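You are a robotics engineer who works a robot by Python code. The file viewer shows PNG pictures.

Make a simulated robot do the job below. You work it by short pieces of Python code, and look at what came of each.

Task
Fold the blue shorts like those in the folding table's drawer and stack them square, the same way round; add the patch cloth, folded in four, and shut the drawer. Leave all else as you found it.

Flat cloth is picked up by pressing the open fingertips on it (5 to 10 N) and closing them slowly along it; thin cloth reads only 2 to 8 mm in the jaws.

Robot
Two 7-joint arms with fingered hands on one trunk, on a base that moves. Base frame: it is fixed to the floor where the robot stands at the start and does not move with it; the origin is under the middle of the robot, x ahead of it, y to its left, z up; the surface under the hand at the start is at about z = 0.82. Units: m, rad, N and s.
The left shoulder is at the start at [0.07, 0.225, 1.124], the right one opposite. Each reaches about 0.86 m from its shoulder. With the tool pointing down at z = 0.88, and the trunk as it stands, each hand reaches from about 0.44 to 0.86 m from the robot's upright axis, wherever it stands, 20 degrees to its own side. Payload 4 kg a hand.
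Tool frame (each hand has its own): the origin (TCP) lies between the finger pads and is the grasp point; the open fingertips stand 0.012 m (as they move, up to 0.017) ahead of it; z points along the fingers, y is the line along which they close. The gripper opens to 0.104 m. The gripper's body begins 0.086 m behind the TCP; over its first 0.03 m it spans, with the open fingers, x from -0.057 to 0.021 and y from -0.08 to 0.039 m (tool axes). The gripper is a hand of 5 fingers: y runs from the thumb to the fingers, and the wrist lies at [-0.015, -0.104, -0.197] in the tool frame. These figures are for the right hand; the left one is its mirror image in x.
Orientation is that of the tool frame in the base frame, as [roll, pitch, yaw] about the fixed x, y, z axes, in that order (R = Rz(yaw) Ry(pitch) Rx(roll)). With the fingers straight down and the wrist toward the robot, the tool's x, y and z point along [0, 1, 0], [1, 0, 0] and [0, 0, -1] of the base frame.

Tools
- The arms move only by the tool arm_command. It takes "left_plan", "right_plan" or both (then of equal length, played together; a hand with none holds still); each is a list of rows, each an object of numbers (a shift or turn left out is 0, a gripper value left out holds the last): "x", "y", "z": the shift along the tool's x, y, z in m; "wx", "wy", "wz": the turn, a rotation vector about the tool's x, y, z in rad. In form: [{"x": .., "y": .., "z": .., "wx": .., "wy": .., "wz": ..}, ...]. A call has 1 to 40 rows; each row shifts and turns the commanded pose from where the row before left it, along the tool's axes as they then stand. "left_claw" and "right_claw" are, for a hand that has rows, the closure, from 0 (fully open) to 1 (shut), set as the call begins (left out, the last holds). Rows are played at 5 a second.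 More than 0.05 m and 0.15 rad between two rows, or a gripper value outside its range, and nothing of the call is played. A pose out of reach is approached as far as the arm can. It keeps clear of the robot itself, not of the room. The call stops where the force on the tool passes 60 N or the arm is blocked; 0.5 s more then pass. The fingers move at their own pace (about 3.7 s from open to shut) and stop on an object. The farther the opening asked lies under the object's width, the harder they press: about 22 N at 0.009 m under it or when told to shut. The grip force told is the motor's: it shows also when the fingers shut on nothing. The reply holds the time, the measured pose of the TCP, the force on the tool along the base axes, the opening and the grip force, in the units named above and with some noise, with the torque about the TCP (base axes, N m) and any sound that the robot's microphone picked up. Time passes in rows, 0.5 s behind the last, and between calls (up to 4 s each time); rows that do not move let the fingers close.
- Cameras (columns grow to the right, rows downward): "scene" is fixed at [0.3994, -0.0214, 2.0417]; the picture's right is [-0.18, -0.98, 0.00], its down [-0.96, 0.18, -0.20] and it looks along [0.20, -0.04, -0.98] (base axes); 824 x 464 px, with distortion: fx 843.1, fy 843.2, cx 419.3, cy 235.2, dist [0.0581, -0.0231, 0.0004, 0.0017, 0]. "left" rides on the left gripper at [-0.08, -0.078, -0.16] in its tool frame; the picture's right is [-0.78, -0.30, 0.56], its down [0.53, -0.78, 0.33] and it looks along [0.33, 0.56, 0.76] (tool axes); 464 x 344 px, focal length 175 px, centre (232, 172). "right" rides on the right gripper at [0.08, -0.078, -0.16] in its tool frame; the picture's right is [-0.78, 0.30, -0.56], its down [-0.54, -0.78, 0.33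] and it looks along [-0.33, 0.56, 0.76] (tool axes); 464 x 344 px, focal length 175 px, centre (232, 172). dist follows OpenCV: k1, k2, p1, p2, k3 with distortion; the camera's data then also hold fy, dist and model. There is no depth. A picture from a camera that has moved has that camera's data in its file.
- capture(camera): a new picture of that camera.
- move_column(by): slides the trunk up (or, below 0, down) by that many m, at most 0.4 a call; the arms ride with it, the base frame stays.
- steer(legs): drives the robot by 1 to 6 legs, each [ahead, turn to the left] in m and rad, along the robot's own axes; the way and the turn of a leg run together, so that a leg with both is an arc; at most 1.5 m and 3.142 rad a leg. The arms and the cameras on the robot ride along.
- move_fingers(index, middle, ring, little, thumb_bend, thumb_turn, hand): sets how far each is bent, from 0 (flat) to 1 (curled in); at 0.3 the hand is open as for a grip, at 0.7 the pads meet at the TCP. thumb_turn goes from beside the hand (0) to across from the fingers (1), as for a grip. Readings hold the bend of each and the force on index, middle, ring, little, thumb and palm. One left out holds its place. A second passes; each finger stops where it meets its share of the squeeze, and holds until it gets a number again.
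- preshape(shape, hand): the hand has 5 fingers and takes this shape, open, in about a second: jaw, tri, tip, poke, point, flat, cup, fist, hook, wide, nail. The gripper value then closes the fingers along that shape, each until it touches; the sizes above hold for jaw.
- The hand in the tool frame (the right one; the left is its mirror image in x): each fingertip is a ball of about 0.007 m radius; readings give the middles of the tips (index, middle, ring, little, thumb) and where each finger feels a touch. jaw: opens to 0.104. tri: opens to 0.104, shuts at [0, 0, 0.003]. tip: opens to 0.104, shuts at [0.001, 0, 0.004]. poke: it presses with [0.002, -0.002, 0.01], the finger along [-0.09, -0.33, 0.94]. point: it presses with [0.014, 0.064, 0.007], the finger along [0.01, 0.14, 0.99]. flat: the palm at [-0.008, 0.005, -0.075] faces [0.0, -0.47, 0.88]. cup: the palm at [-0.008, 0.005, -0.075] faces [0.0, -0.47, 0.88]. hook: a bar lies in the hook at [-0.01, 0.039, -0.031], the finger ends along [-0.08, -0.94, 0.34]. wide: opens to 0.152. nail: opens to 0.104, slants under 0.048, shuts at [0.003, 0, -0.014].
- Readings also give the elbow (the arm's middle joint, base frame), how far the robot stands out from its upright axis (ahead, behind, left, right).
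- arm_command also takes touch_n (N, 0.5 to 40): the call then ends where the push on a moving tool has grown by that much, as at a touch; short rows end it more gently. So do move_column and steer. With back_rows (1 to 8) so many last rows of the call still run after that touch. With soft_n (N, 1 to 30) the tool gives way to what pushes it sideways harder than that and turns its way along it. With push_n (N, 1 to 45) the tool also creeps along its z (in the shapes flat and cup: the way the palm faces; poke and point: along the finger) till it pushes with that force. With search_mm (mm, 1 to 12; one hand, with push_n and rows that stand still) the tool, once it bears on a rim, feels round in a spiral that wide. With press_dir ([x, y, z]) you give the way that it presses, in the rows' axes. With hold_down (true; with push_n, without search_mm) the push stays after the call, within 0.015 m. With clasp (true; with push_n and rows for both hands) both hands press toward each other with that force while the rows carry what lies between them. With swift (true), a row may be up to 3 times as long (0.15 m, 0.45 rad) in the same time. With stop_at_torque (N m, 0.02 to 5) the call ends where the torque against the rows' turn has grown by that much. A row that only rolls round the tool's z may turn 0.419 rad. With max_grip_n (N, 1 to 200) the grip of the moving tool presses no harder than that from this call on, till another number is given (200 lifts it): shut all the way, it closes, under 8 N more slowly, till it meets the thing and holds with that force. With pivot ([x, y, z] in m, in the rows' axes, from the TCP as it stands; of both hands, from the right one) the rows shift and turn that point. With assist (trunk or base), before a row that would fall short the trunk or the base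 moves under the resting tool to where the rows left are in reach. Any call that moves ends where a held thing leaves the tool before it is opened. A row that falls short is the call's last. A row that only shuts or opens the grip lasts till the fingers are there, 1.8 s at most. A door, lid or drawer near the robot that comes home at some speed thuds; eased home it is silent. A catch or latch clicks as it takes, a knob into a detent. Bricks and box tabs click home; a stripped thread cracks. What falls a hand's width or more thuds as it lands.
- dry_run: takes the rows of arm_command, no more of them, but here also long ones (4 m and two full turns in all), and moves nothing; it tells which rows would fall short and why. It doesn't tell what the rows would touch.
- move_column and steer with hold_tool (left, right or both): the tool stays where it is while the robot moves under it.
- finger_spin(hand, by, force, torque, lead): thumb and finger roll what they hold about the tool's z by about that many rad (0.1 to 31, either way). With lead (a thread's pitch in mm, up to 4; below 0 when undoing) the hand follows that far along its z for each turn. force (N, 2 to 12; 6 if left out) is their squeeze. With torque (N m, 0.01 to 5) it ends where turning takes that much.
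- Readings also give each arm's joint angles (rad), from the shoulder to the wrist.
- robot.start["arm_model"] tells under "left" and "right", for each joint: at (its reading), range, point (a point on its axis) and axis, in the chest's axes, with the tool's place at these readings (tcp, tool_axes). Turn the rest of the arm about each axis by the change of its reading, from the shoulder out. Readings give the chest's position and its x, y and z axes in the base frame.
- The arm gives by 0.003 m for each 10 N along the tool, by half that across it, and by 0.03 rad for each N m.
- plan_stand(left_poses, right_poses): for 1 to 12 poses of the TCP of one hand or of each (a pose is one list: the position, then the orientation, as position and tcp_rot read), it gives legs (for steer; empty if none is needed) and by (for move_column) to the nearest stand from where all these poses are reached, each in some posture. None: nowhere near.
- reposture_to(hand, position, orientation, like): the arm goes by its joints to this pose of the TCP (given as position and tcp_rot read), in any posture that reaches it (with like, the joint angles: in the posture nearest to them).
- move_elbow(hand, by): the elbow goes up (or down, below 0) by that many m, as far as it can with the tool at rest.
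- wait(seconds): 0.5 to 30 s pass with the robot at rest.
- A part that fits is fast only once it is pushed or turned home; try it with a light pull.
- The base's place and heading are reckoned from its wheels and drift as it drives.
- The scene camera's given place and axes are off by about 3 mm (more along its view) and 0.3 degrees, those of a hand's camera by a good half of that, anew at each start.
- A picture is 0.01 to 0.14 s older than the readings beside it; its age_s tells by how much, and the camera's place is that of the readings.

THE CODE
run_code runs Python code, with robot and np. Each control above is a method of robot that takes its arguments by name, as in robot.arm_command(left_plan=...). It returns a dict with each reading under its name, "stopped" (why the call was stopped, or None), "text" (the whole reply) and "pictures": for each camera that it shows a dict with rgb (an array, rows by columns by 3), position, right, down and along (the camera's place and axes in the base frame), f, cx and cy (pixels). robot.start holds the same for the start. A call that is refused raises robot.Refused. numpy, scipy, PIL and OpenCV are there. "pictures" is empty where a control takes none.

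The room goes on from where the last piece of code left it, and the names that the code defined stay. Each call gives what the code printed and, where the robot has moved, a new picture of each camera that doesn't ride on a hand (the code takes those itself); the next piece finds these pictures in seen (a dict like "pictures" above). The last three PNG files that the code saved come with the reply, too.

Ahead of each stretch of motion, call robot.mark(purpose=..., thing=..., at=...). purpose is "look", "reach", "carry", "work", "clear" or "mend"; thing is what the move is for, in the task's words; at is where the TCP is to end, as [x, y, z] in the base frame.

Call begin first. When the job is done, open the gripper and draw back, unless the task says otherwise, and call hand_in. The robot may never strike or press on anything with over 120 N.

Request:
begin()

```text
The code runs in /workdir/runs/start0.
clock: 0.0
left_position: [0.5915, 0.2039, 0.9769]
left_tcp_rot: [3.142, 0.0, 1.571]
left_ft_force: [0.0, 0.0, 0.0]
left_torque: [0.0, 0.0, 0.0]
left_gripper_width: 0.1036
left_finger_force: 0.0
left_shape: jaw
left_bend: [0.3, 0.3, 0.3, 0.3, 0.3, 0.97]
left_finger forces: [0.1, 0.0, 0.0, 0.1, 0.1, 0.0]
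left_fingertips: [[-0.0054, 0.0577, 0.003], [0.0114, 0.0591, 0.0037], [0.028, 0.0602, 0.0007], [0.0441, 0.0571, -0.0188], [-0.0002, -0.0586, 0.0018]]
left_joint angles: [1.093, 0.677, -0.754, 1.84, 0.792, -1.689, 0.756]
left_elbow: [0.313, 0.421, 1.015]
right_position: [0.5383, -0.2882, 1.0678]
right_tcp_rot: [3.142, 0.0, 1.571]
right_ft_force: [0.0, 0.0, 0.0]
right_torque: [0.0, 0.0, 0.0]
right_gripper_width: 0.1036
right_finger_force: 0.2
right_shape: jaw
right_bend: [0.3, 0.3, 0.3, 0.3, 0.3, 0.97]
right_finger forces: [0.0, 0.0, 0.0, 0.0, 0.0, 0.0]
right_fingertips: [[0.006, 0.0581, 0.0038], [-0.0105, 0.0591, 0.0041], [-0.0276, 0.0582, 0.0], [-0.0428, 0.0571, -0.0187], [-0.0005, -0.0589, 0.0019]]
right_joint angles: [1.323, 0.99, -0.778, 1.929, -1.991, 1.712, -2.421]
right_elbow: [0.261, -0.493, 1.09]
trunk travel left (down, up): [-0.619, 0.321]
robot x, y, heading: [0.0014, -0.0004, -0.001]
stands out: [0.67, 0.27, 0.5, 0.57]
chest position: [0.0002, 0.0001, 1.1238]
chest axes: [[1.0, 0.0, -0.0002], [0.0, 1.0, 0.0], [0.0002, 0.0, 1.0]]
at 0 s; pictures: scene
```

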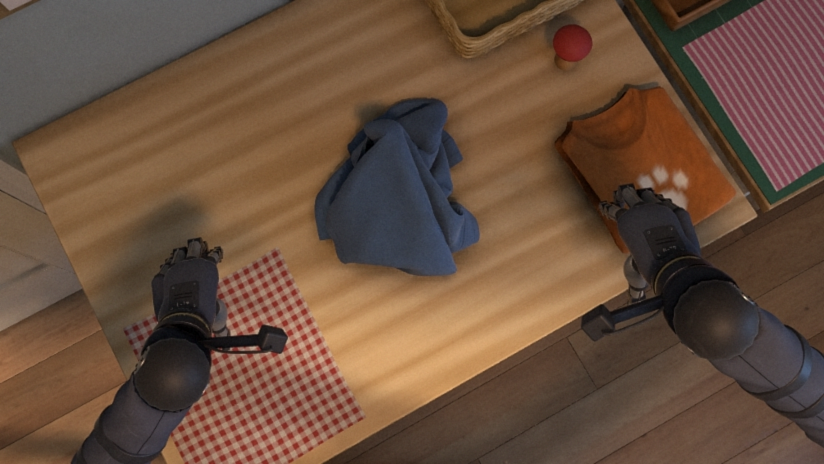

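```python
import numpy as np, cv2
from PIL import Image
print(robot.start.keys())
for k,v in robot.start.items():
    if k not in ('pictures','text'): print(k, v)
print(robot.start['pictures'].keys())
pics={}
for c in ['scene','left','right']:
    r=robot.capture(camera=c)
    print(r.keys())
    p=r['pictures'][c]
    pics[c]=p
    print({k:v for k,v in p.items() if k!='rgb'})
    im=Image.fromarray(p['rgb']); im=im.resize((im.width*2,im.height*2),Image.LANCZOS); im.save(f'{c}0.png')
```

```text
dict_keys(['stopped', 'text', 'clock', 'left_position', 'left_tcp_rot', 'left_ft_force', 'left_torque', 'left_gripper_width', 'left_finger_force', 'left_shape', 'left_bend', 'left_finger forces', 'left_fingertips', 'left_joint angles', 'left_elbow', 'right_position', 'right_tcp_rot', 'right_ft_force', 'right_torque', 'right_gripper_width', 'right_finger_force', 'right_shape', 'right_bend', 'right_finger forces', 'right_fingertips', 'right_joint angles', 'right_elbow', 'trunk travel left (down, up)', 'robot x, y, heading', 'stands out', 'chest position', 'chest axes', 'pictures', 'arm_model'])
stopped None
clock 0.0
left_position [0.5915, 0.2039, 0.9769]
left_tcp_rot [3.142, 0.0, 1.571]
left_ft_force [0.0, 0.0, 0.0]
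left_torque [0.0, 0.0, 0.0]
left_gripper_width 0.1036
left_finger_force 0.0
left_shape jaw
left_bend [0.3, 0.3, 0.3, 0.3, 0.3, 0.97]
left_finger forces [0.1, 0.0, 0.0, 0.1, 0.1, 0.0]
left_fingertips [[-0.0054, 0.0577, 0.003], [0.0114, 0.0591, 0.0037], [0.028, 0.0602, 0.0007], [0.0441, 0.0571, -0.0188], [-0.0002, -0.0586, 0.0018]]
left_joint angles [1.093, 0.677, -0.754, 1.84, 0.792, -1.689, 0.756]
left_elbow [0.313, 0.421, 1.015]
right_position [0.5383, -0.2882, 1.0678]
right_tcp_rot [3.142, 0.0, 1.571]
right_ft_force [0.0, 0.0, 0.0]
right_torque [0.0, 0.0, 0.0]
right_gripper_width 0.1036
right_finger_force 0.2
right_shape jaw
right_bend [0.3, 0.3, 0.3, 0.3, 0.3, 0.97]
right_finger forces [0.0, 0.0, 0.0, 0.0, 0.0, 0.0]
right_fingertips [[0.006, 0.0581, 0.0038], [-0.0105, 0.0591, 0.0041], [-0.0276, 0.0582, 0.0], [-0.0428, 0.0571, -0.0187], [-0.0005, -0.0589, 0.0019]]
right_joint angles [1.323, 0.99, -0.778, 1.929, -1.991, 1.712, -2.421]
right_elbow [0.261, -0.493, 1.09]
trunk travel left (down, up) [-0.619, 0.321]
robot x, y, heading [0.0014, -0.0004, -0.001]
stands out [0.67, 0.27, 0.5, 0.57]
chest position [0.0002, 0.0001, 1.1238]
chest axes [[1.0, 0.0, -0.0002], [0.0, 1.0, 0.0], [0.0002, 0.0, 1.0]]
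arm_model {'left': {'at': [1.09327, 0.67666, -0.75433, 1.8401, 0.79325, -1.68896, 0.75608], 'range': [[-1.15192, 2.96706], [-0.40143, 2.56563], [-2.56563, 2.56563], [0.03491, 2.51327], [-2.86234, 2.86234], [-2.00713, 2.00713], [-3.00197, 3.00197]], 'point': [[0.0698, 0.155, 0.0001], [0.0698, 0.225, 0.0001], [0.1384, 0.287, -0.0354], [0.3127, 0.421, -0.1091], [0.38, 0.3626, -0.0611], [0.4865, 0.219, 0.0505], [0.5197, 0.219, 0.0066]], 'axis': [[0.0, -1.0, 0.0], [0.4593, 0.0, 0.8883], [-0.6926, -0.6262, 0.3582], [0.0907, -0.5682, -0.8179], [-0.5056, 0.6813, -0.5294], [-0.5478, -0.7275, -0.4132], [-0.6024, 0.0002, 0.7982]], 'slides': [False, False, False, False, False, False, False], 'tcp': [0.5911, 0.204, -0.1467], 'tool_axes': [[0.0002, 1.0, -0.0001], [1.0, -0.0002, 0.0007], [0.0007, -0.0001, -1.0]]}, 'right': {'at': [1.32366, 0.98908, -0.77807, 1.92894, -1.99125, 1.71182, -2.42025], 'range': [[-1.15192, 2.96706], [-0.40143, 2.56563], [-2.56563, 2.56563], [0.03491, 2.51327], [-2.86234, 2.86234], [-2.00713, 2.00713], [-3.00197, 3.00197]], 'point': [[0.0698, -0.155, 0.0001], [0.0698, -0.225, 0.0001], [0.1225, -0.3077, -0.0132], [0.2605, -0.493, -0.0333], [0.3262, -0.441, 0.0236], [0.4334, -0.3031, 0.1415], [0.4665, -0.3031, 0.0976]], 'axis': [[0.0, -1.0, 0.0], [-0.2444, 0.0, -0.9697], [0.5328, -0.8355, -0.1343], [-0.4055, -0.3913, 0.8261], [0.5089, 0.6541, 0.5596], [-0.5277, 0.7507, -0.3976], [0.6018, 0.0001, -0.7986]], 'slides': [False, False, False, False, False, False, False], 'tcp': [0.5379, -0.2881, -0.0557], 'tool_axes': [[-0.0003, 1.0, -0.0001], [1.0, 0.0003, 0.0], [0.0, -0.0001, -1.0]]}}
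dict_keys(['scene', 'right', 'left'])
dict_keys(['stopped', 'text', 'taken', 'pictures'])
{'position': array([ 0.3994, -0.0214,  2.0417]), 'right': array([-0.1831, -0.9831,  0.    ]), 'down': array([-0.9634,  0.1795, -0.1991]), 'along': array([ 0.1957, -0.0365, -0.98  ]), 'f': 843.1, 'cx': 419.3, 'cy': 235.2, 'fy': 843.2, 'dist': array([ 0.0581, -0.0231,  0.0004,  0.0017,  0.    ]), 'model': 'radial', 'age_s': 0.079}
dict_keys(['stopped', 'text', 'taken', 'pictures'])
{'position': array([0.5142, 0.1234, 1.1372]), 'right': array([-0.2967, -0.7759, -0.5567]), 'down': array([-0.7762,  0.5355, -0.3326]), 'along': array([ 0.5562,  0.3335, -0.7612]), 'f': 174.7, 'cx': 232.0, 'cy': 172.0, 'age_s': 0.035}
dict_keys(['stopped', 'text', 'taken', 'pictures'])
{'position': array([ 0.4601, -0.2082,  1.2277]), 'right': array([ 0.296 , -0.7762,  0.5568]), 'down': array([-0.7772, -0.5345, -0.3319]), 'along': array([ 0.5552, -0.3346, -0.7615]), 'f': 174.7, 'cx': 232.0, 'cy': 172.0, 'age_s': 0.045}
at 0 s; pictures: scene0.png, left0.png, right0.png
```

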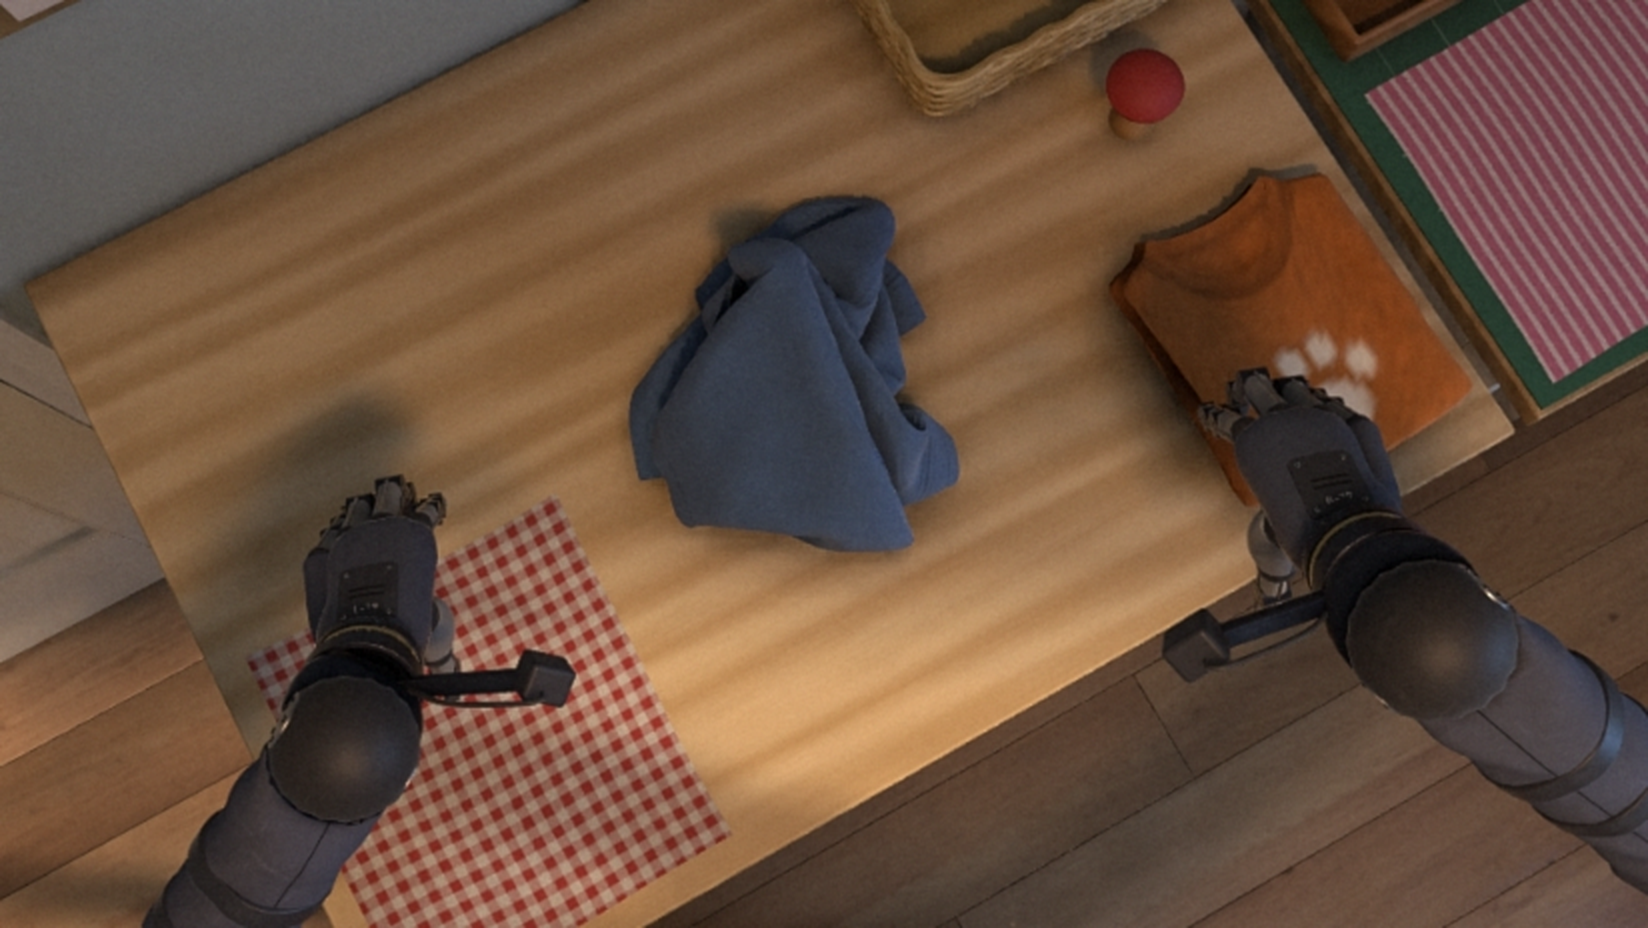

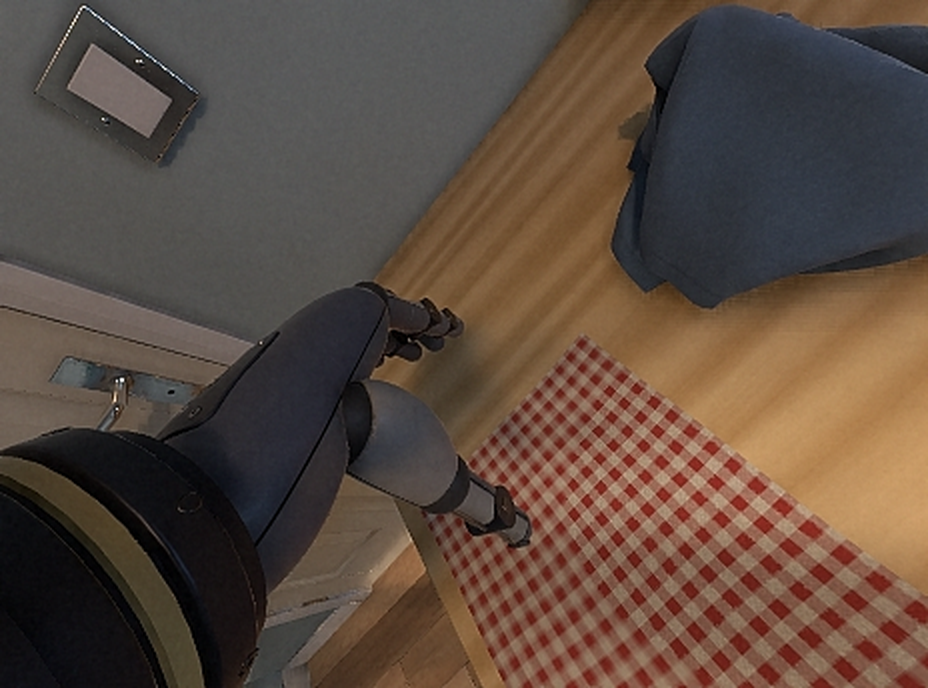

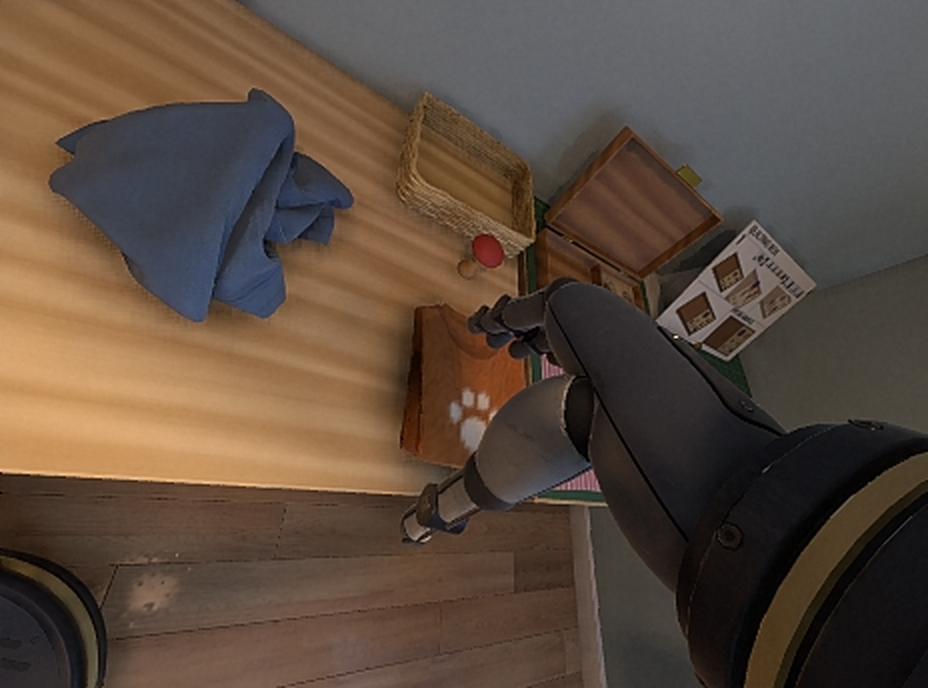

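```python
from scipy.spatial.transform import Rotation as Rot
from PIL import ImageDraw
def ray(p,u,v):
    if 'dist' in p:
        K=np.array([[p['f'],0,p['cx']],[0,p.get('fy',p['f']),p['cy']],[0,0,1.]])
        x,y=cv2.undistortPoints(np.array([[[u,v]]],float),K,np.array(p['dist']))[0,0]
    else:
        x,y=(u-p['cx'])/p['f'],(v-p['cy'])/p['f']
    d=np.array(p['along'])+x*np.array(p['right'])+y*np.array(p['down'])
    return d/np.linalg.norm(d)
def hit(p,u,v,z=0.82):
    d=ray(p,u,v); o=np.array(p['position']); return o+d*(z-o[2])/d[2]
def proj(p,P):
    P=np.asarray(P,float); q=P-np.array(p['position'])
    zz=q@np.array(p['along']); x=q@np.array(p['right'])/zz; y=q@np.array(p['down'])/zz
    if 'dist' in p:
        k1,k2,p1,p2,k3=p['dist']; r2=x*x+y*y; s=1+k1*r2+k2*r2**2+k3*r2**3
        x,y=x*s+2*p1*x*y+p2*(r2+2*x*x), y*s+p1*(r2+2*y*y)+2*p2*x*y
    u=p['f']*x+p['cx']; v=p.get('fy',p['f'])*y+p['cy']
    u=np.where(zz>0,u,-1e4); v=np.where(zz>0,v,-1e4)
    return np.stack([u,v],-1)
S=pics['scene']
for n,(u,v) in dict(backleft=(26,286),frontright=(1514,432),front1=(640,926),front2=(1000,718),left1=(250,755),back1=(590,0),right1=(1230,0),cl1=(555,497),cl2=(731,835),cl3=(247,660),cl4=(578,926),cl5=(372,926)).items():
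    print(n,hit(S,u/2-.25,v/2-.25).round(4))
```

```text
backleft [0.8936 0.5055 0.82  ]
frontright [ 0.5813 -0.5599  0.82  ]
front1 [0.3503 0.1292 0.82  ]
front2 [ 0.4447 -0.1471  0.82  ]
left1 [0.5178 0.3823 0.82  ]
back1 [1.0474 0.0556 0.82  ]
right1 [ 0.9551 -0.4338  0.82  ]
cl1 [0.6624 0.1424 0.82  ]
cl2 [0.3994 0.0563 0.82  ]
cl3 [0.5851 0.3769 0.82  ]
cl4 [0.3584 0.1717 0.82  ]
cl5 [0.3853 0.3122 0.82  ]
at 0 s; pictures: none, as the robot has not moved
```

```python
def tri(obs):
    A=np.zeros((3,3)); b=np.zeros(3)
    for p,u,v in obs:
        d=ray(p,u,v); M=np.eye(3)-np.outer(d,d); A+=M; b+=M@np.array(p['position'])
    X=np.linalg.solve(A,b)
    res=[np.linalg.norm(np.cross(X-np.array(p['position']),ray(p,u,v))) for p,u,v in obs]
    return X,np.round(res,4)
L0,R0=pics['left'],pics['right']
h=lambda u,v:(u/2-.25,v/2-.25)
print(tri([(S,*h(555,497)),(L0,*h(585,335))]))
print(tri([(S,*h(1145,86)),(R0,*h(487,251))]))
TH=np.radians(18.53)
RT=Rot.from_euler('z',TH).as_matrix()
def T2B(P): return np.asarray(P,float)@RT.T
def B2T(P): return np.asarray(P,float)@RT
def ortho(p,z=0.82,xr=(0.0,1.05),yr=(-0.8,0.3),res=0.001,grid=0.1,fn=None,gain=1.0,pts=()):
    xs=np.arange(xr[1],xr[0],-res); ys=np.arange(yr[1],yr[0],-res)
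    Y,X=np.meshgrid(ys,xs)
    P=T2B(np.stack([X,Y,np.full_like(X,z)],-1))
    uv=proj(p,P).astype(np.float32)
    im=cv2.remap(p['rgb'],uv[...,0],uv[...,1],cv2.INTER_CUBIC)
    if gain!=1: im=np.clip(255*(im/255.)**(1/gain),0,255).astype(np.uint8)
    raw=im.copy()
    I=Image.fromarray(im); d=ImageDraw.Draw(I,'RGBA')
    if grid:
        for x in np.arange(np.ceil(xr[0]/grid)*grid,xr[1]+1e-6,grid):
            r=(xr[1]-x)/res; d.line([(0,r),(I.width,r)],fill=(255,255,255,60)); d.text((2,r+1),f'{x:.2f}',fill=(255,255,0,255))
        for y in np.arange(np.ceil(yr[0]/grid)*grid,yr[1]+1e-6,grid):
            c=(yr[1]-y)/res; d.line([(c,0),(c,I.height)],fill=(255,255,255,60)); d.text((c+2,2),f'{y:.2f}',fill=(255,255,0,255))
    for q in pts:
        r=(xr[1]-q[0])/res; c=(yr[1]-q[1])/res; d.ellipse([c-3,r-3,c+3,r+3],outline=(255,0,0,255),width=2)
    if fn: I.save(fn)
    return raw
ortho(S,fn='o.png',gain=1.3)
def crop(p,box,s,fn,gain=1.0):
    im=p['rgb']
    if gain!=1: im=np.clip(255*(im/255.)**(1/gain),0,255).astype(np.uint8)
    I=Image.fromarray(im)
    if box: I=I.crop(box)
    I.resize((int(I.width*s),int(I.height*s)),Image.LANCZOS).save(fn)
crop(S,(295,80,505,290),5,'c.png',1.6)
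crop(R0,(10,30,200,175),6,'c2.png',1.6)
```

```text
(array([0.65445212, 0.13794023, 0.85793382]), array([0.0007, 0.0007]))
(array([ 0.86664194, -0.33347268,  0.89670301]), array([0.0003, 0.0003]))
at 0 s; pictures: o.png, c.png, c2.png
```

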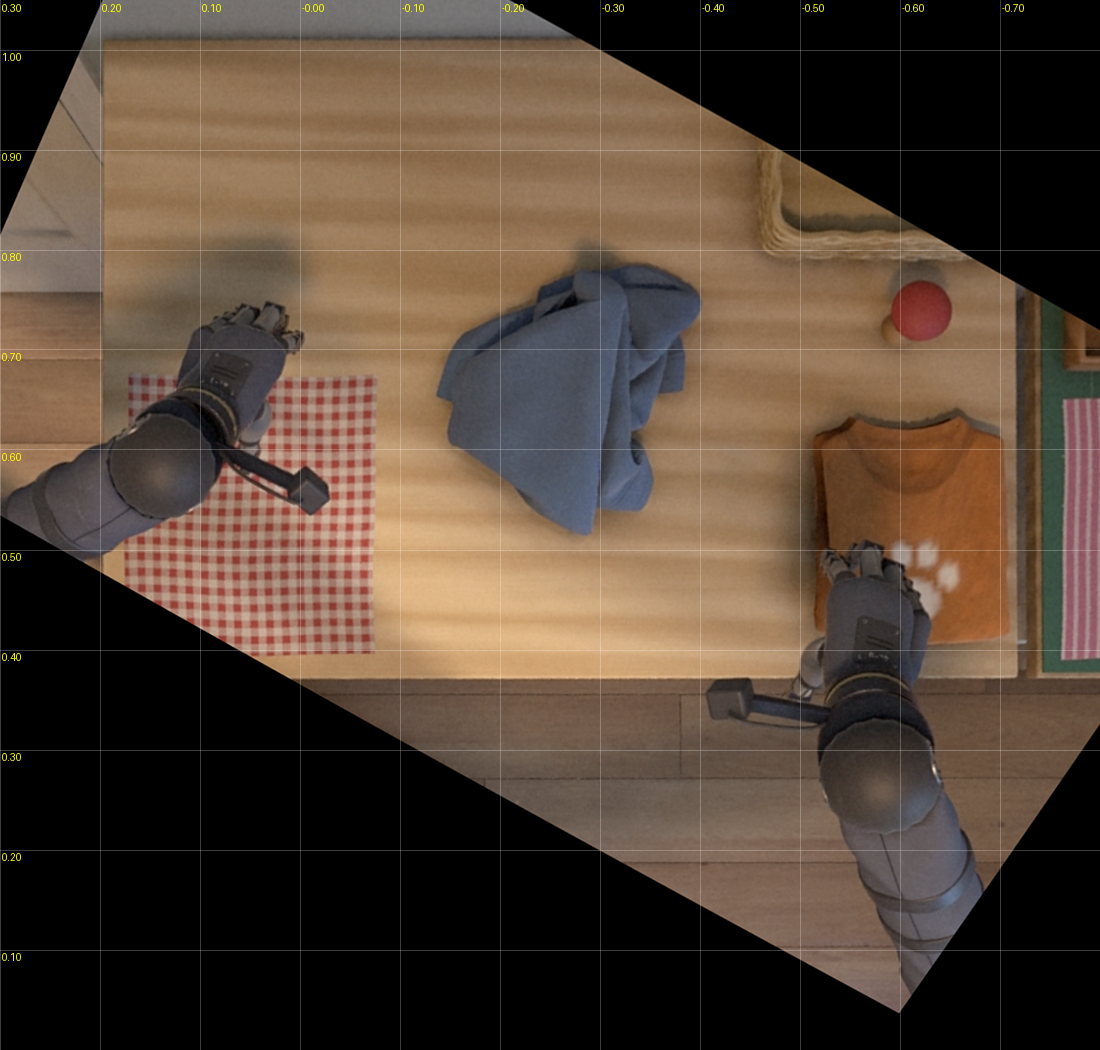

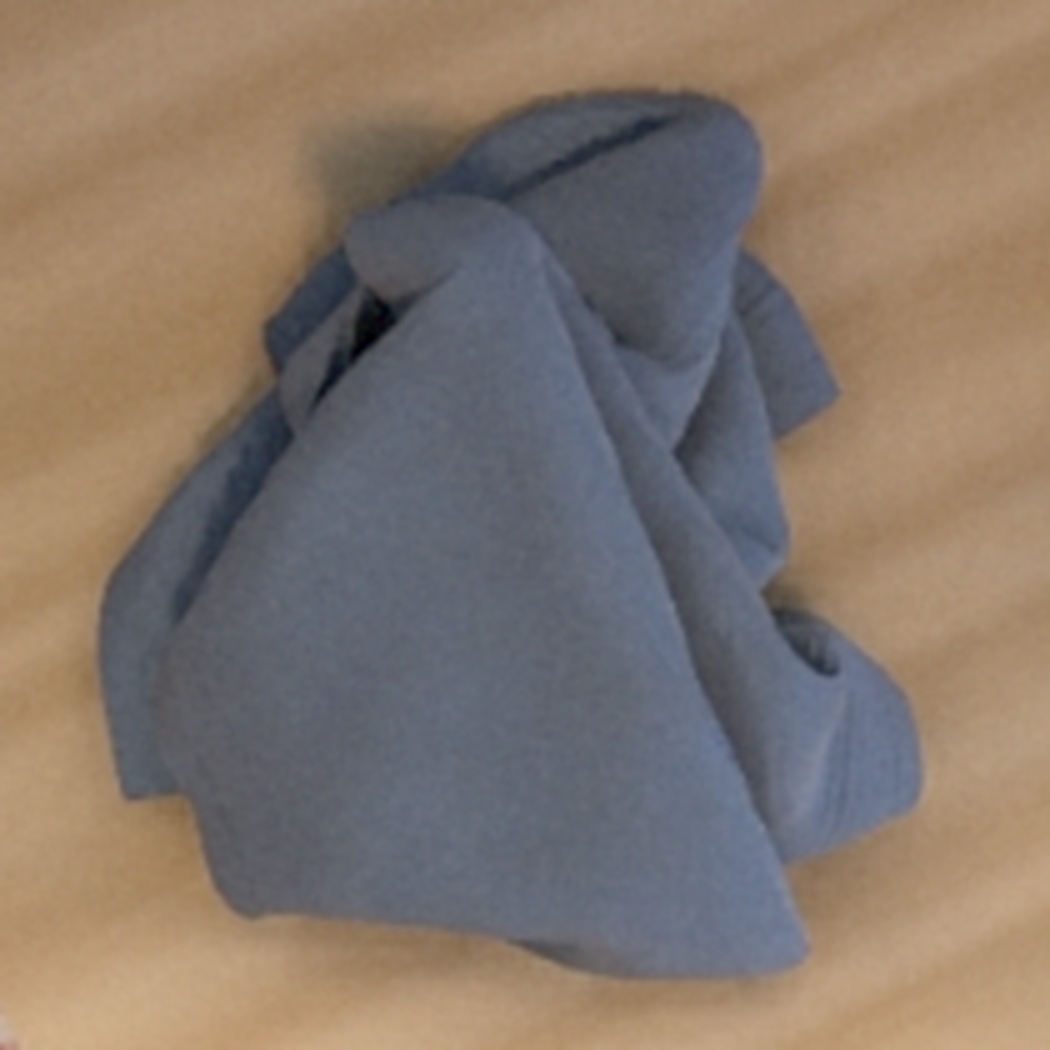

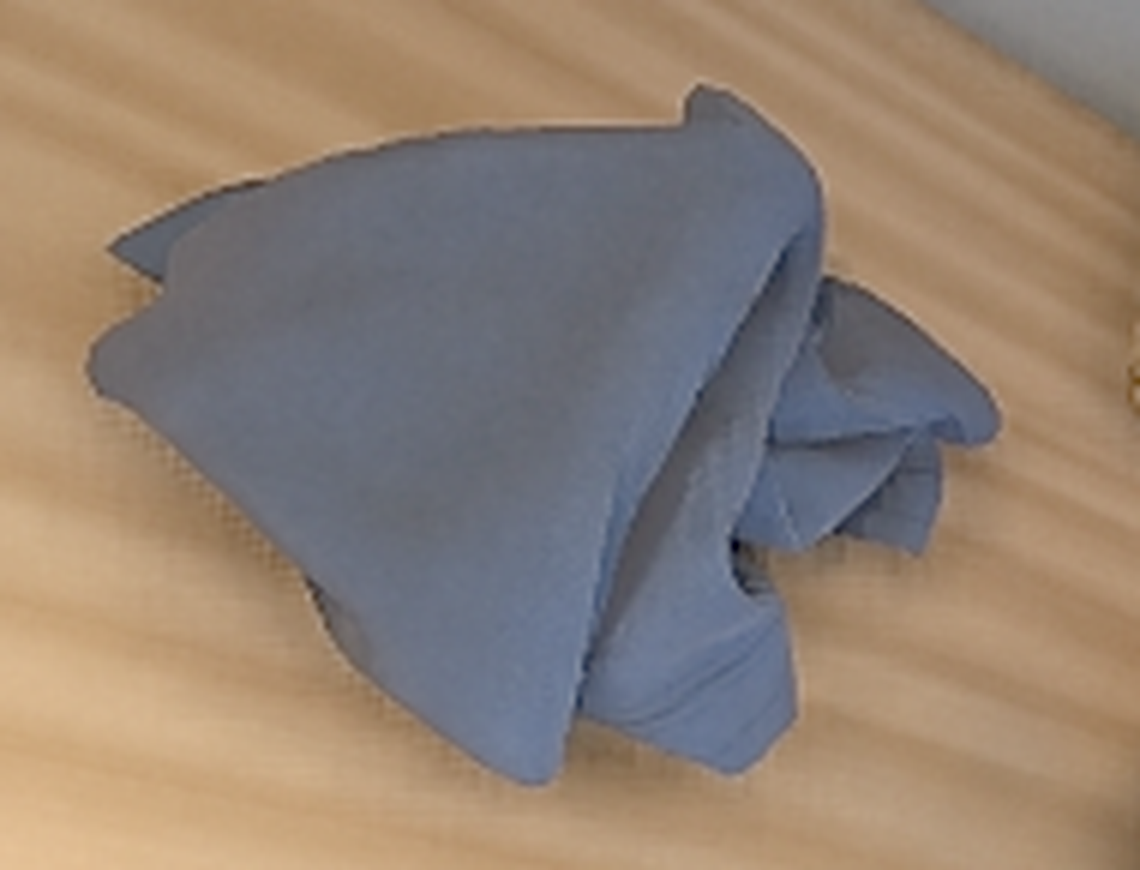

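```python
a=ortho(L0,fn='oL.png',gain=1.3,xr=(0.3,1.05),yr=(-0.5,0.3))
b=ortho(R0,fn='oR.png',gain=1.3,xr=(0.3,1.05),yr=(-0.8,0.0))
print(tri([(S,*h(1113,283)),(R0,*h(416,307))]))
print(tri([(S,*h(640,479)),(L0,*h(646,293)),(R0,10+107/6,30+247/6)]))
print(tri([(S,*h(925,317)),(R0,10+920/6,30+553/6)]))
```

```text
(array([ 0.73777729, -0.28777656,  0.854685  ]), array([0.0008, 0.0008]))
(array([0.66732913, 0.07700514, 0.83537418]), array([0.0063, 0.0029, 0.0046]))
(array([ 0.74194627, -0.15237285,  0.84681455]), array([0.0036, 0.0036]))
at 0 s; pictures: oL.png, oR.png
```

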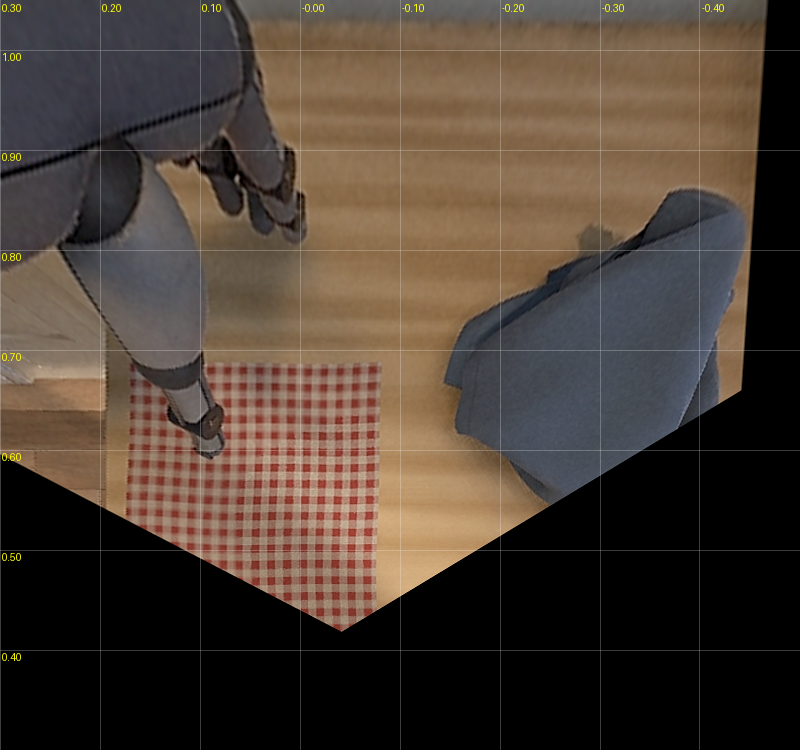

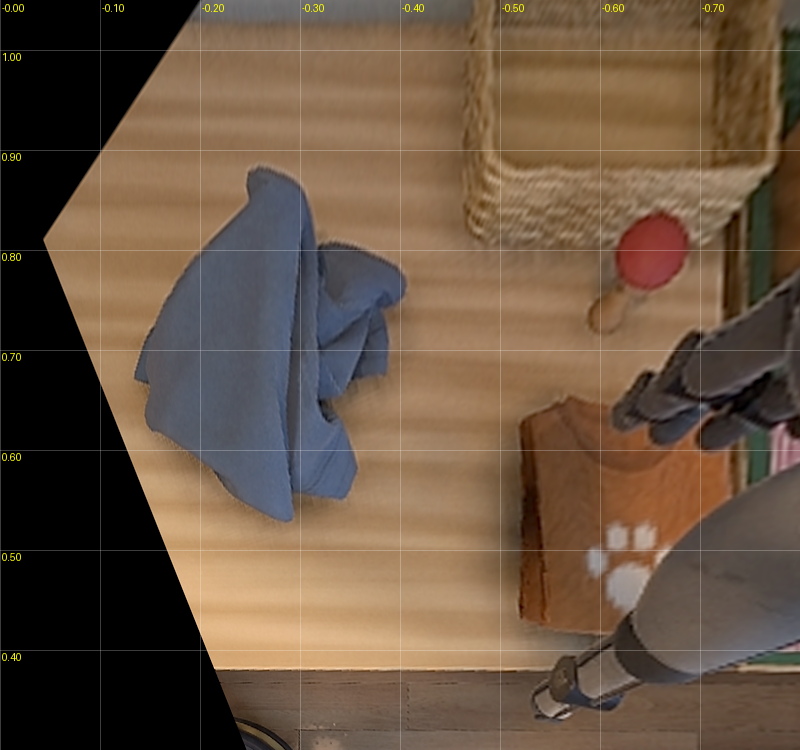

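```python
from scipy.optimize import fsolve
def sim(legs,st):
    x,y,h=st
    for a,t in legs:
        if abs(t)<1e-6: x+=a*np.cos(h); y+=a*np.sin(h)
        else:
            r=a/t; x+=r*(np.sin(h+t)-np.sin(h)); y+=-r*(np.cos(h+t)-np.cos(h))
        h+=t
    return np.array([x,y,h])
st=[0.001,-0.001,-TH-0.001]
f=lambda q:(sim([[-0.07,q[0]-st[2]],[q[1],0],[-0.08,-q[0]]],st)-[-0.32,-0.27,0])[:2]
q=fsolve(f,[0.8,-0.3]); legs=[[-0.07,float(q[0]-st[2])],[float(q[1]),0.0],[-0.08,float(-q[0])]]
print(legs)
robot.mark(purpose='reach',thing="the folding table's drawer",at=list(T2B([0.22,-0.56,1.068])))
r=robot.steer(legs=legs)
print(r['text'])
def cap(c):
    return robot.capture(camera=c)['pictures'][c]
L1,R1=cap('left'),cap('right')
crop(L1,None,2.5,'l.png',1.4); crop(R1,None,2.5,'r.png',1.4)
```

```text
[[-0.07, 1.1883314981411994], [-0.28795977120731076, 0.0], [-0.08, -0.8639219877466502]]
clock: 7.3
left_position: [0.2697, 0.0209, 0.9764]
left_tcp_rot: [-3.142, 0.0, 1.908]
left_ft_force: [0.5, -0.3, -1.4]
left_torque: [0.05, 0.01, 0.05]
left_gripper_width: 0.1036
left_finger_force: 0.0
left_shape: jaw
left_bend: [0.3, 0.3, 0.3, 0.3, 0.3, 0.97]
left_finger forces: [0.0, 0.1, 0.1, 0.1, 0.0, 0.1]
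left_fingertips: [[-0.0054, 0.0577, 0.003], [0.0114, 0.0591, 0.0037], [0.028, 0.0602, 0.0007], [0.0441, 0.0571, -0.0188], [-0.0002, -0.0586, 0.0018]]
left_joint angles: [1.093, 0.675, -0.754, 1.841, 0.792, -1.689, 0.756]
left_elbow: [-0.065, 0.133, 1.014]
right_position: [0.3819, -0.4607, 1.0678]
right_tcp_rot: [3.142, 0.0, 1.908]
right_ft_force: [0.1, -0.3, -0.5]
right_torque: [0.05, -0.18, 0.13]
right_gripper_width: 0.1036
right_finger_force: 0.0
right_shape: jaw
right_bend: [0.3, 0.3, 0.3, 0.3, 0.3, 0.97]
right_finger forces: [0.0, 0.0, 0.0, 0.0, 0.1, 0.1]
right_fingertips: [[0.006, 0.0581, 0.0038], [-0.0105, 0.0591, 0.0041], [-0.0276, 0.0582, 0.0], [-0.0428, 0.0571, -0.0187], [-0.0005, -0.0589, 0.0019]]
right_joint angles: [1.323, 0.99, -0.778, 1.929, -1.991, 1.71, -2.419]
right_elbow: [0.188, -0.746, 1.09]
trunk travel left (down, up): [-0.619, 0.321]
robot x, y, heading: [-0.2189, -0.3673, 0.339]
stands out: [0.67, 0.27, 0.5, 0.57]
chest position: [-0.221, -0.3663, 1.1238]
chest axes: [[0.9439, 0.3302, -0.0002], [-0.3302, 0.9439, -0.0005], [0.0, 0.0006, 1.0]]
at 7 s; pictures: scene, l.png, r.png
```

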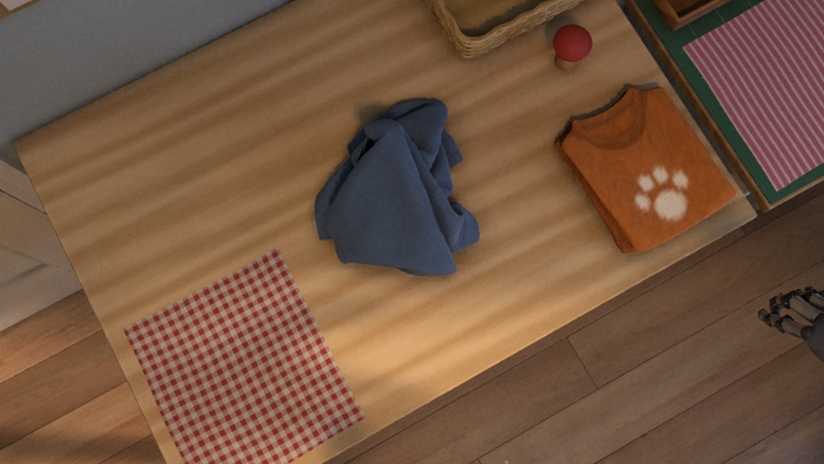

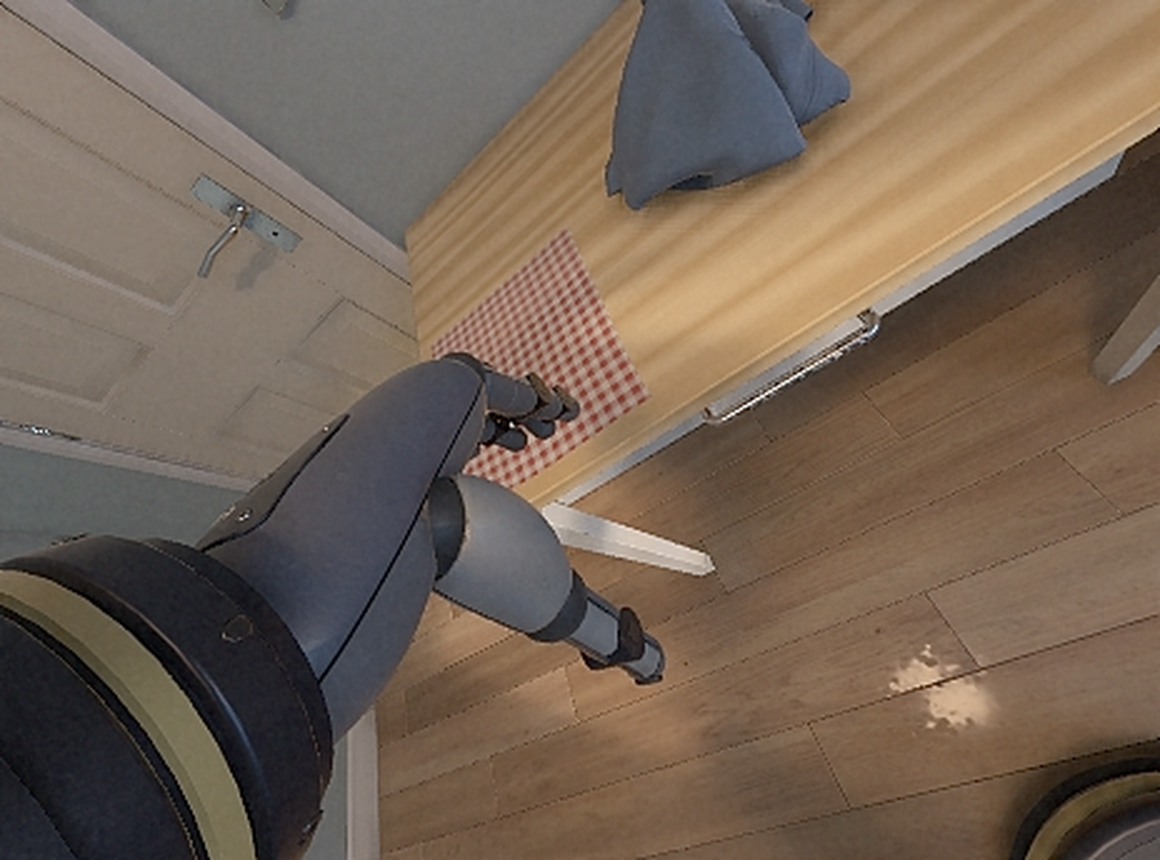

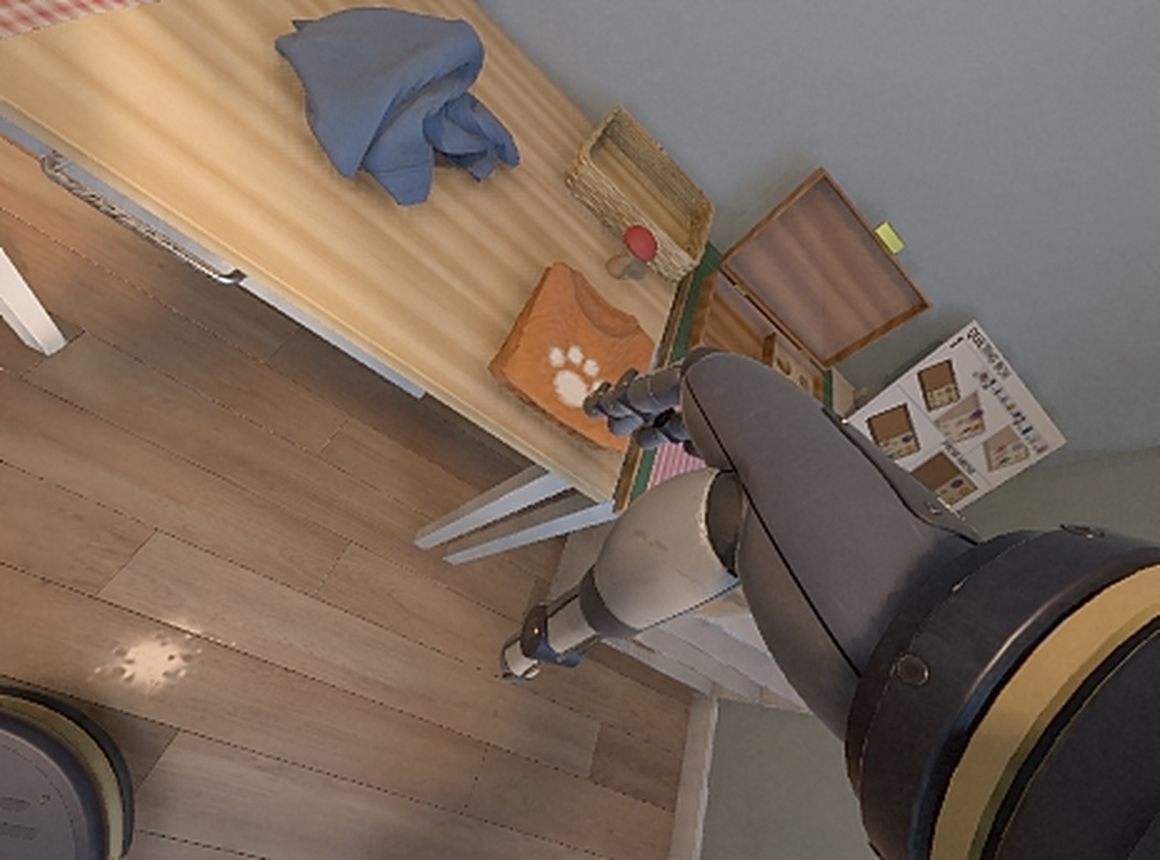

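```python
S1=seen['scene']
crop(L1,(260,100,380,190),10,'l.png',1.3); crop(R1,(0,40,120,130),10,'r.png',1.3)
g=lambda u,v:((u+.5)/2.5-.5,(v+.5)/2.5-.5)
for n,l,rr in [('handle left end',(716,422),(46,172)),('handle right end',(877,330),(230,282)),('drawer lower right',(1117,174),(421,398)),('shorts corner',(806,148),(349,178))]:
    X,res=tri([(L1,*g(*l)),(R1,*g(*rr))]); print(n,B2T(X).round(4),res)
print(B2T(L1['position']),B2T(R1['position']))
for n,p,uv in [('L edge',L1,(900,250)),('L edge',L1,(600,460)),('R edge',R1,(100,140)),('R edge',R1,(500,420)),('L cloth corner',L1,(651,395)),('L cloth corner far',L1,(568,228))]:
    print(n,B2T(hit(p,*g(*uv),0.822)).round(4))
```

```text
handle left end [ 0.3897 -0.1096  0.7386] [0.0016 0.0016]
handle right end [ 0.3921 -0.2648  0.7356] [0.0027 0.0027]
drawer lower right [ 0.4254 -0.4815  0.6868] [0.0016 0.0016]
shorts corner [ 0.5239 -0.2962  0.8288] [0.0009 0.0009]
[ 0.18598218 -0.14744952  1.1367    ] [ 0.13657448 -0.47924905  1.2277    ]
L edge [ 0.3894 -0.2839  0.822 ]
L edge [ 0.3754 -0.0146  0.822 ]
R edge [ 0.395  -0.1678  0.822 ]
R edge [ 0.3838 -0.5603  0.822 ]
L cloth corner [ 0.4036 -0.0817  0.822 ]
L cloth corner far [ 0.6779 -0.0839  0.822 ]
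at 7 s; pictures: l.png, r.png
```

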